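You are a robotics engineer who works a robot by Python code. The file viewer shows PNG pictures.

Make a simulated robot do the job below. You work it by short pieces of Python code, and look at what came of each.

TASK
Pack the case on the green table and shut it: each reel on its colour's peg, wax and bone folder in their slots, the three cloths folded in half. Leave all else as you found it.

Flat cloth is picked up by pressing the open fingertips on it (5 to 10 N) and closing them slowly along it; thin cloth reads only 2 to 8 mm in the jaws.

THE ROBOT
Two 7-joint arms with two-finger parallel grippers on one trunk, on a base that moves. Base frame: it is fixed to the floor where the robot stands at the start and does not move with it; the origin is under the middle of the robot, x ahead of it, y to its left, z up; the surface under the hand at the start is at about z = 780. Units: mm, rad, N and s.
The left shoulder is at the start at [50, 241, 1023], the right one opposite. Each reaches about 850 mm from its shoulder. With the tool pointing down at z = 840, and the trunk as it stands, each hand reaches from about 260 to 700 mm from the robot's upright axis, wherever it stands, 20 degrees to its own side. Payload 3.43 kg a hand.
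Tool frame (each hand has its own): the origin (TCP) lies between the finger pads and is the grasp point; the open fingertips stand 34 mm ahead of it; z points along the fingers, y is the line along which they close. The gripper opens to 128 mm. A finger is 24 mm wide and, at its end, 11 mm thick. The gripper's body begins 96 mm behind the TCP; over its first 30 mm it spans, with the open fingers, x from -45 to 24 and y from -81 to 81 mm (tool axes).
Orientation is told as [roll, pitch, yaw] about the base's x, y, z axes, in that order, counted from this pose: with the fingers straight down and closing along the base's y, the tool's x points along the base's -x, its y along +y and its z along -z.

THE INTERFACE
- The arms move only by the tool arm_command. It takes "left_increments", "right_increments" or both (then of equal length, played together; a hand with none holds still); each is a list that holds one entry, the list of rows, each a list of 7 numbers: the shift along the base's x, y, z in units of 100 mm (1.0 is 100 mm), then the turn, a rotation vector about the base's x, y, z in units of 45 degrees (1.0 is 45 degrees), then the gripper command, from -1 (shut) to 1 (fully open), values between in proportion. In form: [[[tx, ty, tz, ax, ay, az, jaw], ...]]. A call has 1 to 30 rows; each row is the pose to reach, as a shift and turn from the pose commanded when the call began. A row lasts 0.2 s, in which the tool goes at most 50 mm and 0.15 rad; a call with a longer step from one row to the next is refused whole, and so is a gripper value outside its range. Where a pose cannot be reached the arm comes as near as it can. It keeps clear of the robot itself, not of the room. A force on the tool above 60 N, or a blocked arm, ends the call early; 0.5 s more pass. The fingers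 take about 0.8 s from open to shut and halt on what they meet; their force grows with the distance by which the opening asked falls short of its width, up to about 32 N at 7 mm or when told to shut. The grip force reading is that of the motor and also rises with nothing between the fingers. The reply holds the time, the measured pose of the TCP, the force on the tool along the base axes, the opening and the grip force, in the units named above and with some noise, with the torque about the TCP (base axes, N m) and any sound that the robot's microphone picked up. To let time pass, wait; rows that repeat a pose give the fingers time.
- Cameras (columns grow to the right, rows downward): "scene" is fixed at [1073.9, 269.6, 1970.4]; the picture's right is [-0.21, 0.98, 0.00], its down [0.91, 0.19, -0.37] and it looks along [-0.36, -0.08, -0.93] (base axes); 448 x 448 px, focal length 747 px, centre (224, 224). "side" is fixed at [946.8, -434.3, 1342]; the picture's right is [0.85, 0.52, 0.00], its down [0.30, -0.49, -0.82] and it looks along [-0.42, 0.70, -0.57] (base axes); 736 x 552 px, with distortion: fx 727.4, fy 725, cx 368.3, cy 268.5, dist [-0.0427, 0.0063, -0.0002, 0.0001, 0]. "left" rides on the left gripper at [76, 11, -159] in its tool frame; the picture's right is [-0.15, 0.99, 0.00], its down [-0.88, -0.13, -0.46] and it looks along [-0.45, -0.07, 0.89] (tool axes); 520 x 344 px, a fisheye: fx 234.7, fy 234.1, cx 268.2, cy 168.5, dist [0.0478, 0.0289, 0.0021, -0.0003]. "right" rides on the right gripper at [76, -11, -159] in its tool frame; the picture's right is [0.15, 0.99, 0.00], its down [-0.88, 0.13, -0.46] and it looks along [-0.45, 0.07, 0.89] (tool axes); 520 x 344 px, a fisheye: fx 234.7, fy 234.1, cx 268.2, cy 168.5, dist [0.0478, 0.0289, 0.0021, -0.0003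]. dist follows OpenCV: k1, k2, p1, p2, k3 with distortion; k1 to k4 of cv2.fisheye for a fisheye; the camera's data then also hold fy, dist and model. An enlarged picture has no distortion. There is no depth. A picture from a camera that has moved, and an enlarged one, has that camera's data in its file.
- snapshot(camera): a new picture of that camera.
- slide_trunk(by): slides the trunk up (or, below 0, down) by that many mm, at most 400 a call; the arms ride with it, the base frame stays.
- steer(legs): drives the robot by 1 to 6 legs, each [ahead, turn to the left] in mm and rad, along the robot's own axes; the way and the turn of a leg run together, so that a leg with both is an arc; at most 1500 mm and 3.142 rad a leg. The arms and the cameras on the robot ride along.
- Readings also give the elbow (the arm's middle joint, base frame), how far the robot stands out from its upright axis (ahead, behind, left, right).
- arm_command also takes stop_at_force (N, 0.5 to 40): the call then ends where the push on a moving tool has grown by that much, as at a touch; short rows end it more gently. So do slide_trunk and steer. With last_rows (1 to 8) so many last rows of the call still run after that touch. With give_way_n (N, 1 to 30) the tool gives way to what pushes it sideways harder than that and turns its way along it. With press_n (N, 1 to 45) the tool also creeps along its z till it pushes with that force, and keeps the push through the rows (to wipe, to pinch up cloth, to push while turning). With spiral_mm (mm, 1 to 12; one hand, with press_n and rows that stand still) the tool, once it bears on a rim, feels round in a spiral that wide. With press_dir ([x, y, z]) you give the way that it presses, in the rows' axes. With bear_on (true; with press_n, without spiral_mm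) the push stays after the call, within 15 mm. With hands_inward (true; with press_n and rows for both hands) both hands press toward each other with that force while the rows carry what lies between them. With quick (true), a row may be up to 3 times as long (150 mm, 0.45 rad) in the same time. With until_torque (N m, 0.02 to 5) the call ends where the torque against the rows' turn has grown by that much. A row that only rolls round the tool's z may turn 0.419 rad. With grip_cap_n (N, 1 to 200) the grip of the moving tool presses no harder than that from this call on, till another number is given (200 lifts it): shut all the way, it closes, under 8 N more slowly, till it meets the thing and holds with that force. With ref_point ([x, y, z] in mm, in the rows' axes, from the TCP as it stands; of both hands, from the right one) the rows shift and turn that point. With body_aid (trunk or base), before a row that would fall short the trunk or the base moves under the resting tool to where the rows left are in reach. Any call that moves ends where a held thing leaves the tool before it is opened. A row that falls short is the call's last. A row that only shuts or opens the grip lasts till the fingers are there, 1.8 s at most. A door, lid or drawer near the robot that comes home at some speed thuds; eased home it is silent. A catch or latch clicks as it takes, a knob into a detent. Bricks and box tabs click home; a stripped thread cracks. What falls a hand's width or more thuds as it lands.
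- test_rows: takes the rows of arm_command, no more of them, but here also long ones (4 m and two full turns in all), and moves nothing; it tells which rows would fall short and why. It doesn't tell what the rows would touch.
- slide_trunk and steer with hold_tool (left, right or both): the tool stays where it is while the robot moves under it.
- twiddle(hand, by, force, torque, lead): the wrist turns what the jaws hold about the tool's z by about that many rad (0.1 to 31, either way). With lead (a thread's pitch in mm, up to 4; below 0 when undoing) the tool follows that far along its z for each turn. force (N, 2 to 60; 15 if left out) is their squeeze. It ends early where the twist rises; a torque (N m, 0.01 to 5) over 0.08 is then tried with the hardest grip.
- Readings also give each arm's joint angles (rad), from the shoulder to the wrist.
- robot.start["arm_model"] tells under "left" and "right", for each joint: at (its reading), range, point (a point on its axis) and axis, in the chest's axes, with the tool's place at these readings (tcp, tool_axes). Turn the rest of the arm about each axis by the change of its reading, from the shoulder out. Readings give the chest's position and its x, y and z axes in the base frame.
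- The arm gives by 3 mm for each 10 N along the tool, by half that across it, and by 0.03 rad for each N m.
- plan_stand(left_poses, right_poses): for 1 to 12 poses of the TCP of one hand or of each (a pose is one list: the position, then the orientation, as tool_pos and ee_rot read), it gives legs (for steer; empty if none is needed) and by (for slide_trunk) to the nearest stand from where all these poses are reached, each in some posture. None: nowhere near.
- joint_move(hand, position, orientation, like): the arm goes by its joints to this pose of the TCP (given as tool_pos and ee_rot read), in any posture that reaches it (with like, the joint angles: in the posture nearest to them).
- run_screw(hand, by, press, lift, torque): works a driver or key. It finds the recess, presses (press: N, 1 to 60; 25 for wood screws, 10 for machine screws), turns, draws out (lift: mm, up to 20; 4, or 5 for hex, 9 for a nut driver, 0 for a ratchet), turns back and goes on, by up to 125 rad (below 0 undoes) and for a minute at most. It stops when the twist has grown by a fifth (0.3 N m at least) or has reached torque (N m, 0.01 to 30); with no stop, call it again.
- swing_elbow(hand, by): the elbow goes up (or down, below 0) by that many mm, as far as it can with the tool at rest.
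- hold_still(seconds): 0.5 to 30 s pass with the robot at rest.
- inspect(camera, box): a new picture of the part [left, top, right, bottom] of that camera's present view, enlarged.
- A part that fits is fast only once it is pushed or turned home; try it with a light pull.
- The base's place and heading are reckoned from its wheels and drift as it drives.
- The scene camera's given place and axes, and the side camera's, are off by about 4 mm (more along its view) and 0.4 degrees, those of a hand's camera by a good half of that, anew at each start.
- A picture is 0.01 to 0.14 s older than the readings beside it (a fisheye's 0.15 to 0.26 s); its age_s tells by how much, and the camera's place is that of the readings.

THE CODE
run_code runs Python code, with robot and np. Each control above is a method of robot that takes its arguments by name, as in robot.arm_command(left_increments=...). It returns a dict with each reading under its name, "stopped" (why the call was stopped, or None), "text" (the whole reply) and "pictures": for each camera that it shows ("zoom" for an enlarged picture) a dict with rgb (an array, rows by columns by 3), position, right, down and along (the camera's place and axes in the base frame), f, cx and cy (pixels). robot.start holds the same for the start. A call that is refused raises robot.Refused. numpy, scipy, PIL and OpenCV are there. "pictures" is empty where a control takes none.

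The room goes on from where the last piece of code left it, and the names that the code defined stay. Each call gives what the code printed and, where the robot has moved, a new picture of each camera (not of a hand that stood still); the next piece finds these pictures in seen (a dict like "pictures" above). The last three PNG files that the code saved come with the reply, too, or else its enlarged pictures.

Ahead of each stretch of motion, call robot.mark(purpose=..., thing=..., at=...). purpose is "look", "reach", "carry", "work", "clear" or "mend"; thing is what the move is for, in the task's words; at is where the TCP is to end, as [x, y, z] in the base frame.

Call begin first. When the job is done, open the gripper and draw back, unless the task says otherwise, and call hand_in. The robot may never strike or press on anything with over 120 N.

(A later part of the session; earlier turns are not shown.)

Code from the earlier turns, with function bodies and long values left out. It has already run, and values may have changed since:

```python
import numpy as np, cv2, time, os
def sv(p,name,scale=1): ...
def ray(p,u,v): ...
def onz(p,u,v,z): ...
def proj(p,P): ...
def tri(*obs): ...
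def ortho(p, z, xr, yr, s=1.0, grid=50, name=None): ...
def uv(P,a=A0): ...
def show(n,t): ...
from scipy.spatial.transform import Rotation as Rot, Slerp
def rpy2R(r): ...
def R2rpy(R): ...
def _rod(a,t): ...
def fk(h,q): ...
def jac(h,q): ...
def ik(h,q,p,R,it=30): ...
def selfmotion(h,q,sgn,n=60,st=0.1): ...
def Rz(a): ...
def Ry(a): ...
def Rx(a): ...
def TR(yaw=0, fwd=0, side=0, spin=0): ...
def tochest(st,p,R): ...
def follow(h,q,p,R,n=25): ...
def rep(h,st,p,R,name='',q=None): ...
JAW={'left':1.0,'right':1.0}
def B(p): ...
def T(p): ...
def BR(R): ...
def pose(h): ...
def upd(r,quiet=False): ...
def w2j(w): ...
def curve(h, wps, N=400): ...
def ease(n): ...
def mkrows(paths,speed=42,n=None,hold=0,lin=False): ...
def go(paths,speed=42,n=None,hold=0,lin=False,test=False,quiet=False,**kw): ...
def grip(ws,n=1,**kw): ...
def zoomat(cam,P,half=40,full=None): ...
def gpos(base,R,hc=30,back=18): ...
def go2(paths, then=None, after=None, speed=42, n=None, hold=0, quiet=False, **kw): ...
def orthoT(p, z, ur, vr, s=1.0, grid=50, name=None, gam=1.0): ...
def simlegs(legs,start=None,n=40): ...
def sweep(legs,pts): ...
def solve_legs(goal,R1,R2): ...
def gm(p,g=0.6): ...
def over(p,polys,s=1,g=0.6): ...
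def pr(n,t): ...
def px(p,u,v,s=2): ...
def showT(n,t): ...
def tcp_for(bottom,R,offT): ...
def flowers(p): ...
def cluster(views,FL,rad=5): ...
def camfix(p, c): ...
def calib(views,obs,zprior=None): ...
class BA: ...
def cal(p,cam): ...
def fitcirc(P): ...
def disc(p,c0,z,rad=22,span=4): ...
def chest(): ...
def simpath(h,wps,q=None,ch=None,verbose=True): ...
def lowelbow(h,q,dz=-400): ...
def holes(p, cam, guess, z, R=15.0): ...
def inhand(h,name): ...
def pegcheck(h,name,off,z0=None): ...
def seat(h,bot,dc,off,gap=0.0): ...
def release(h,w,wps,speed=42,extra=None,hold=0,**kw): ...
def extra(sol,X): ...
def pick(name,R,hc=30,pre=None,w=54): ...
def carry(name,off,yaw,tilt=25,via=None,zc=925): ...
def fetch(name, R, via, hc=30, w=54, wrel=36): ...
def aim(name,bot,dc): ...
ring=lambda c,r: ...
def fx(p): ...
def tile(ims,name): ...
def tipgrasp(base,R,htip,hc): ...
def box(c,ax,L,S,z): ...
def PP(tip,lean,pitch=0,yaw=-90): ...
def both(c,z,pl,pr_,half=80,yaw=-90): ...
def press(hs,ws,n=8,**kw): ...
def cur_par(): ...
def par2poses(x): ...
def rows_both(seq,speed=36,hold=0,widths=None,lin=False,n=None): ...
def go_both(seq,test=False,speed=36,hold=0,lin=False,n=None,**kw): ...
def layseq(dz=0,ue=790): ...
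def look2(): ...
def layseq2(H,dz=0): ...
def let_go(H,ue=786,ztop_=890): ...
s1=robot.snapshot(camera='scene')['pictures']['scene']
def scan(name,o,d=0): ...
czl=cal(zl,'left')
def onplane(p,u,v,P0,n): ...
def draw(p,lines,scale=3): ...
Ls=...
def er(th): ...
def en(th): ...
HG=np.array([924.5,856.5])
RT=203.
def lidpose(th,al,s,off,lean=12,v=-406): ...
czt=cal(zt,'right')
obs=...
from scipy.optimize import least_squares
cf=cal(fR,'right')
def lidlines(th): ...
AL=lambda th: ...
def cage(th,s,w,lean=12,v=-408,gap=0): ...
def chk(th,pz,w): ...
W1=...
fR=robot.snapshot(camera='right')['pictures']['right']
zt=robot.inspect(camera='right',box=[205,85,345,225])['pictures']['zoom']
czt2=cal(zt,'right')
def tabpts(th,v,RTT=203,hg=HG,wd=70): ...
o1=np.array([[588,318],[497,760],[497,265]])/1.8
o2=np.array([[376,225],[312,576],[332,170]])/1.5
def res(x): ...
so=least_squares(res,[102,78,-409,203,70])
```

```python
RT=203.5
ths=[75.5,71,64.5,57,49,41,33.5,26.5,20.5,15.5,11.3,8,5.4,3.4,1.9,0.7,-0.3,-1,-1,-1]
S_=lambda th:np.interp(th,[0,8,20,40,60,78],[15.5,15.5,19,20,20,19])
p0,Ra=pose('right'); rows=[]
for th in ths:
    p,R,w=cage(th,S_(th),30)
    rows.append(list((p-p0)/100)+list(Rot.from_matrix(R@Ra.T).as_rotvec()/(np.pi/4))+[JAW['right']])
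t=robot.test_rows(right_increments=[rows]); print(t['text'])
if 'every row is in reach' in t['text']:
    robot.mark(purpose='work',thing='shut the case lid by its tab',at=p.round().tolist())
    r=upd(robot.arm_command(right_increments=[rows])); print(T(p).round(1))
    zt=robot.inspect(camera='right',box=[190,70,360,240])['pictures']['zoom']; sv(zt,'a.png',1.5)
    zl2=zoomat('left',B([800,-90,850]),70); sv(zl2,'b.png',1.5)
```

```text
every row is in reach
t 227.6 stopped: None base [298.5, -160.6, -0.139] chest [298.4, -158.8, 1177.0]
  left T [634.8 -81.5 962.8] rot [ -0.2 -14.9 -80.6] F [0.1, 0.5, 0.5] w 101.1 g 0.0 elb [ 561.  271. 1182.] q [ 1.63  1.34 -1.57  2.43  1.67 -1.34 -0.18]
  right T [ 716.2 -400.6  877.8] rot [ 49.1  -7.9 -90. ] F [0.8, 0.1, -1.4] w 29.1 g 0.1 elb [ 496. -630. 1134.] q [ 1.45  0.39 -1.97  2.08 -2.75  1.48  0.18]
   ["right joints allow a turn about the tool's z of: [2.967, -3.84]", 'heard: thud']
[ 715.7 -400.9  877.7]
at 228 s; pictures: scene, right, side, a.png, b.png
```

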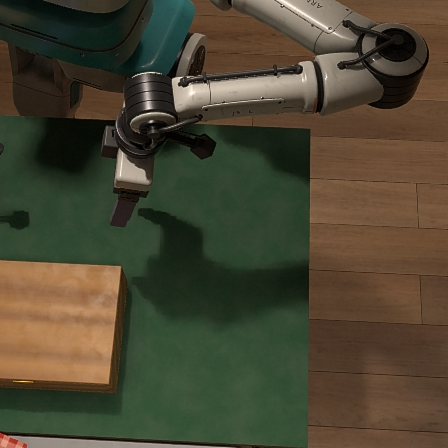

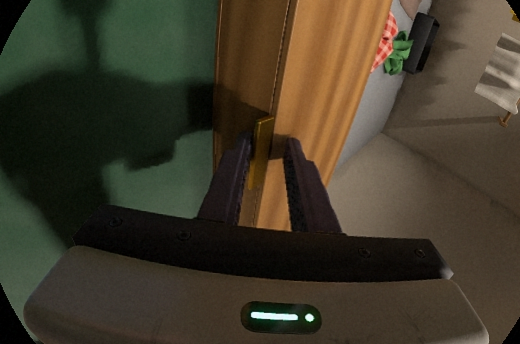

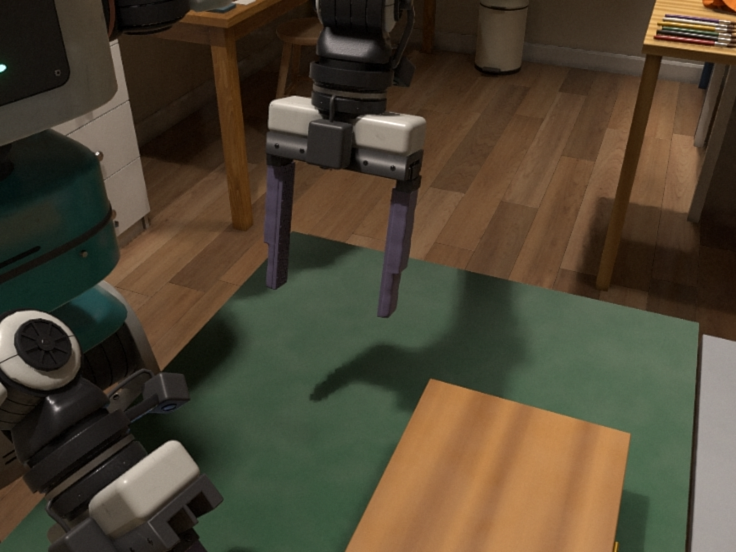

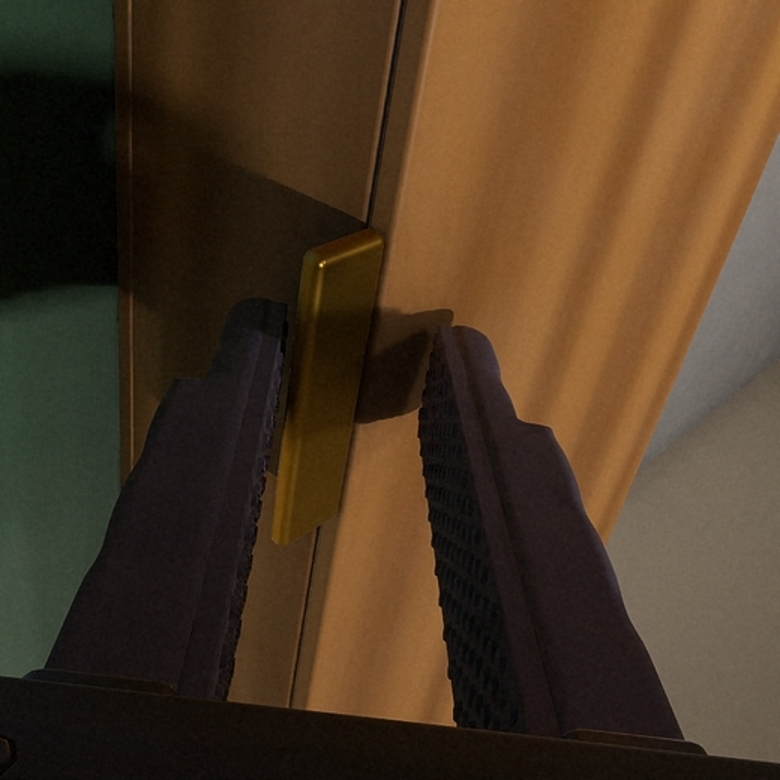

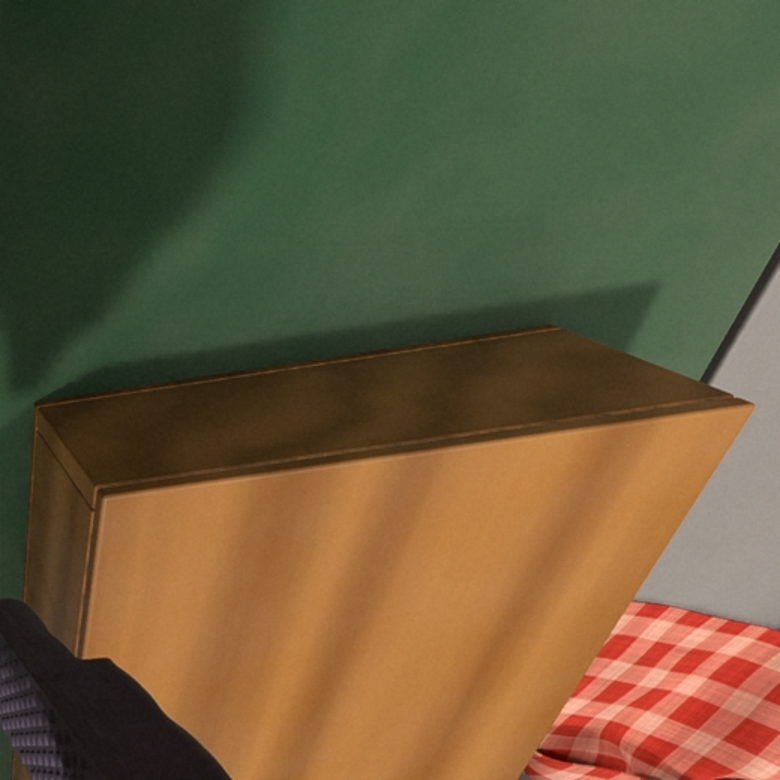

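```python
p,R=pose('right')
W=[(p-R[:,2]*35,R,42),PP([660,-395,905],12,33)+(75,),PP([615,-380,935],12,15)+(100,)]
simpath('right',W)
t=go({'right':W},test=True)
if 'every row is in reach' in t['text']:
    robot.mark(purpose='clear',thing='the shut case',at=W[-1][0].round().tolist())
    r=go({'right':W},speed=36,hold=1)
    fR=robot.snapshot(camera='right')['pictures']['right']
    sv(fR,'a.png',2.5); sv(zoomat('right',B([760,-430,850]),70,full=fR),'b.png',1.5)
    sv(np.hstack([s1['rgb'],r['pictures']['scene']['rgb']]) if 'scene' in r['pictures'] else robot.snapshot(camera='scene')['pictures']['scene']['rgb'],'c.png',1.6)
```

```text
right [ 691. -393.  900.] q [ 1.48  0.39 -1.95  2.19 -2.72  1.59  0.2 ] elbow [ 496. -631. 1142.] minv -631 err 0.0
   right [ 642. -388.  933.] q [ 1.57  0.41 -1.76  2.27 -2.26  1.65  0.08] elbow [ 495. -635. 1173.] minv -635 err 0.0
   right [ 606. -373.  967.] q [ 1.63  0.36 -1.58  2.15 -1.79  1.74 -0.07] elbow [ 505. -622. 1195.] minv -635 err 0.0
8 rows: every row is in reach
t 229.8 stopped: None base [298.4, -160.7, -0.139] chest [298.4, -158.7, 1177.0]
  left T [634.8 -81.5 962.9] rot [ -0.2 -14.9 -80.6] F [0.1, 0.4, 0.2] w 101.1 g 0.0 elb [ 561.  271. 1182.] q [ 1.63  1.34 -1.57  2.43  1.67 -1.34 -0.18]
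  right T [ 605.4 -372.5  967.2] rot [ 15.3 -11.6 -83.9] F [1.8, -3.6, -1.5] w 98.2 g 0.1 elb [ 505. -622. 1192.] q [ 1.62  0.36 -1.57  2.16 -1.8   1.75 -0.07]
   ["right joints allow a turn about the tool's z of: [3.142, -2.967]"]
at 230 s; pictures: scene, right, side, a.png, b.png, c.png
```

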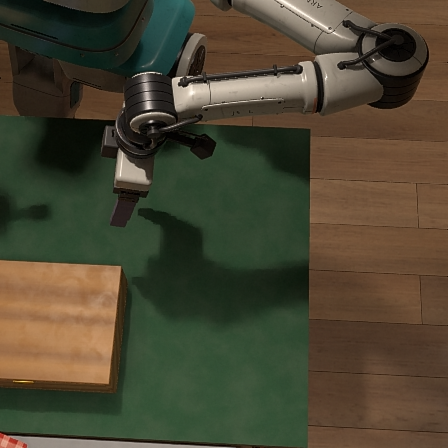

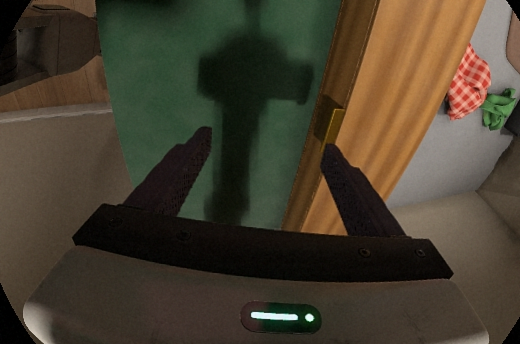

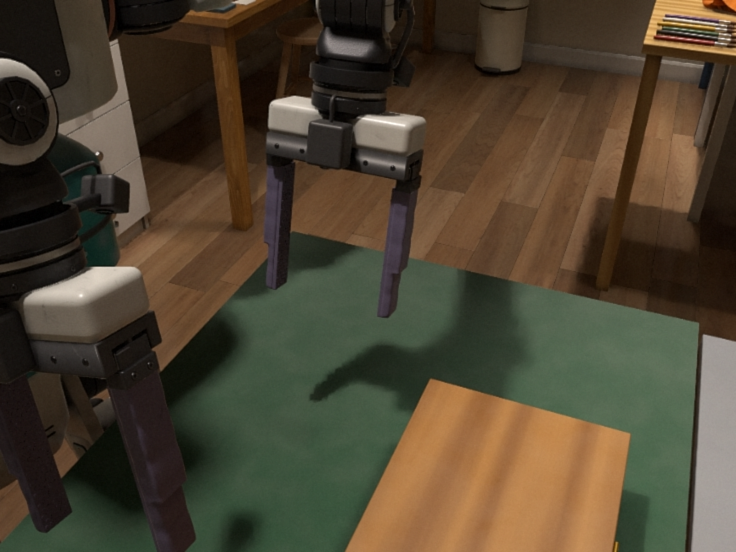

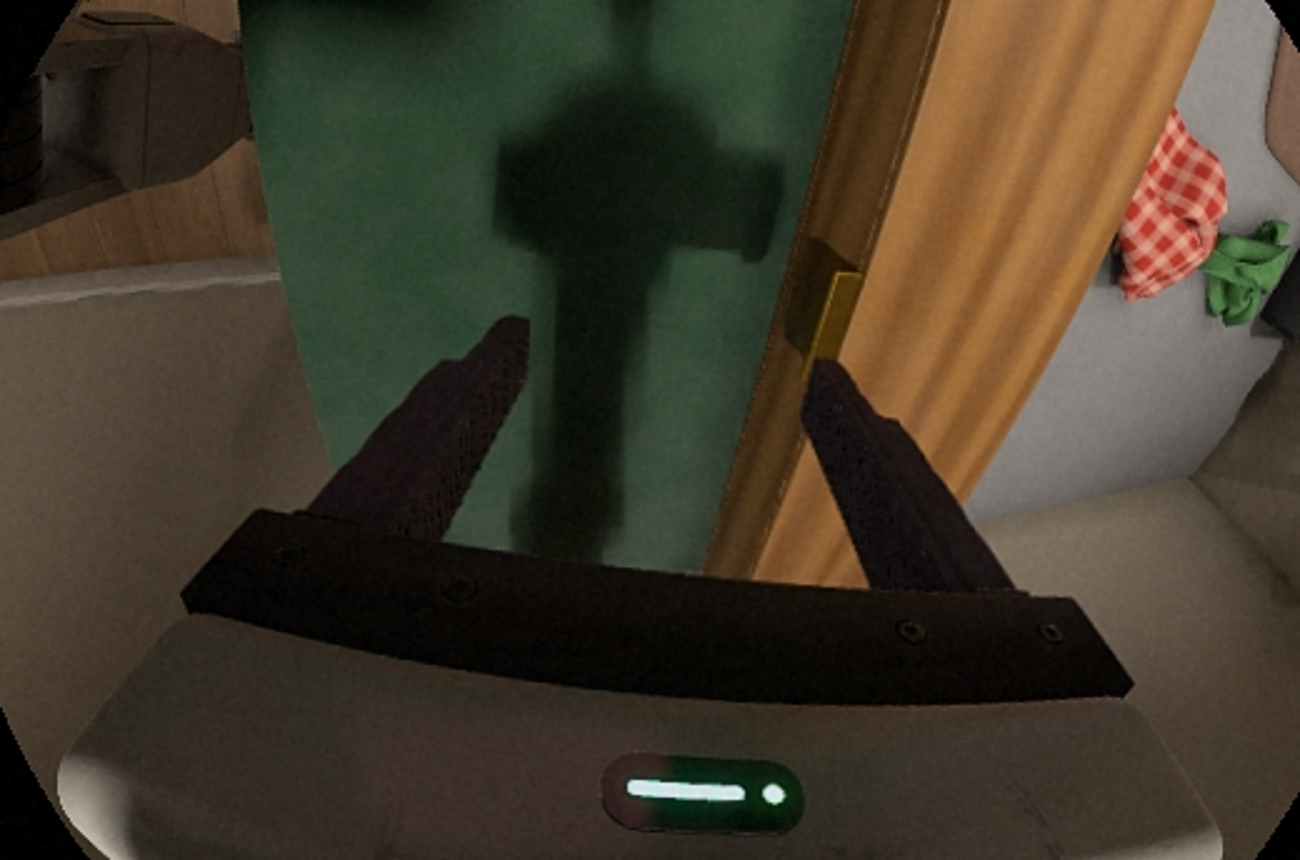

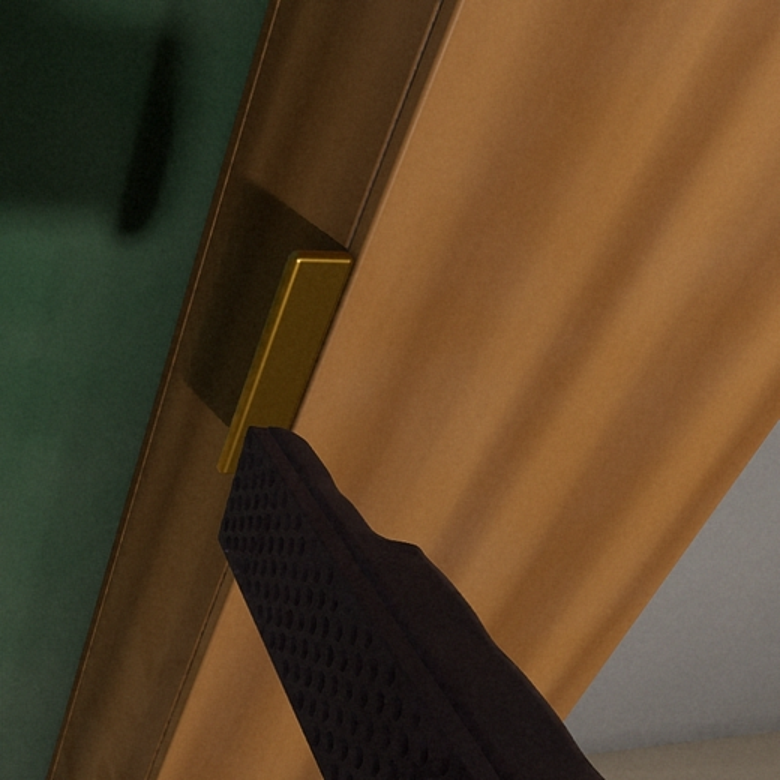

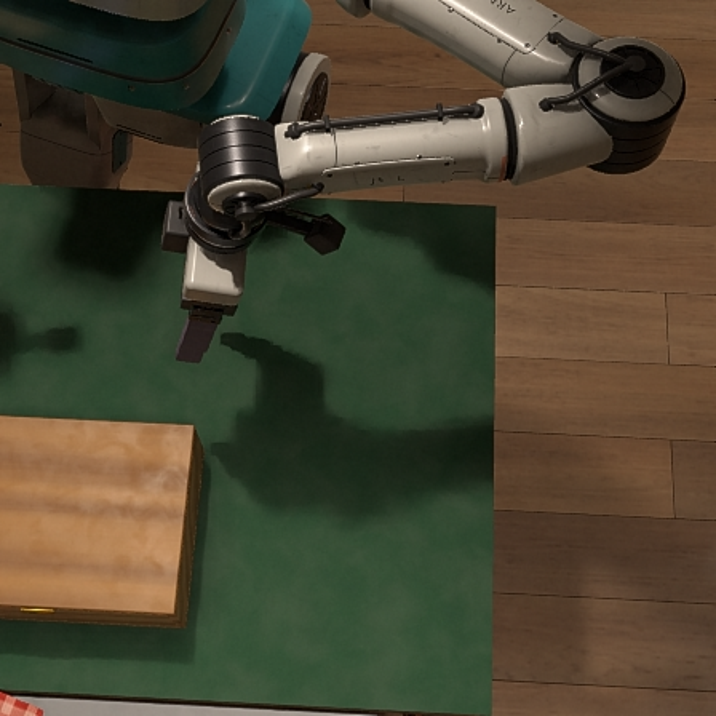

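Request:
hand_in()

```text
Handed in.
```

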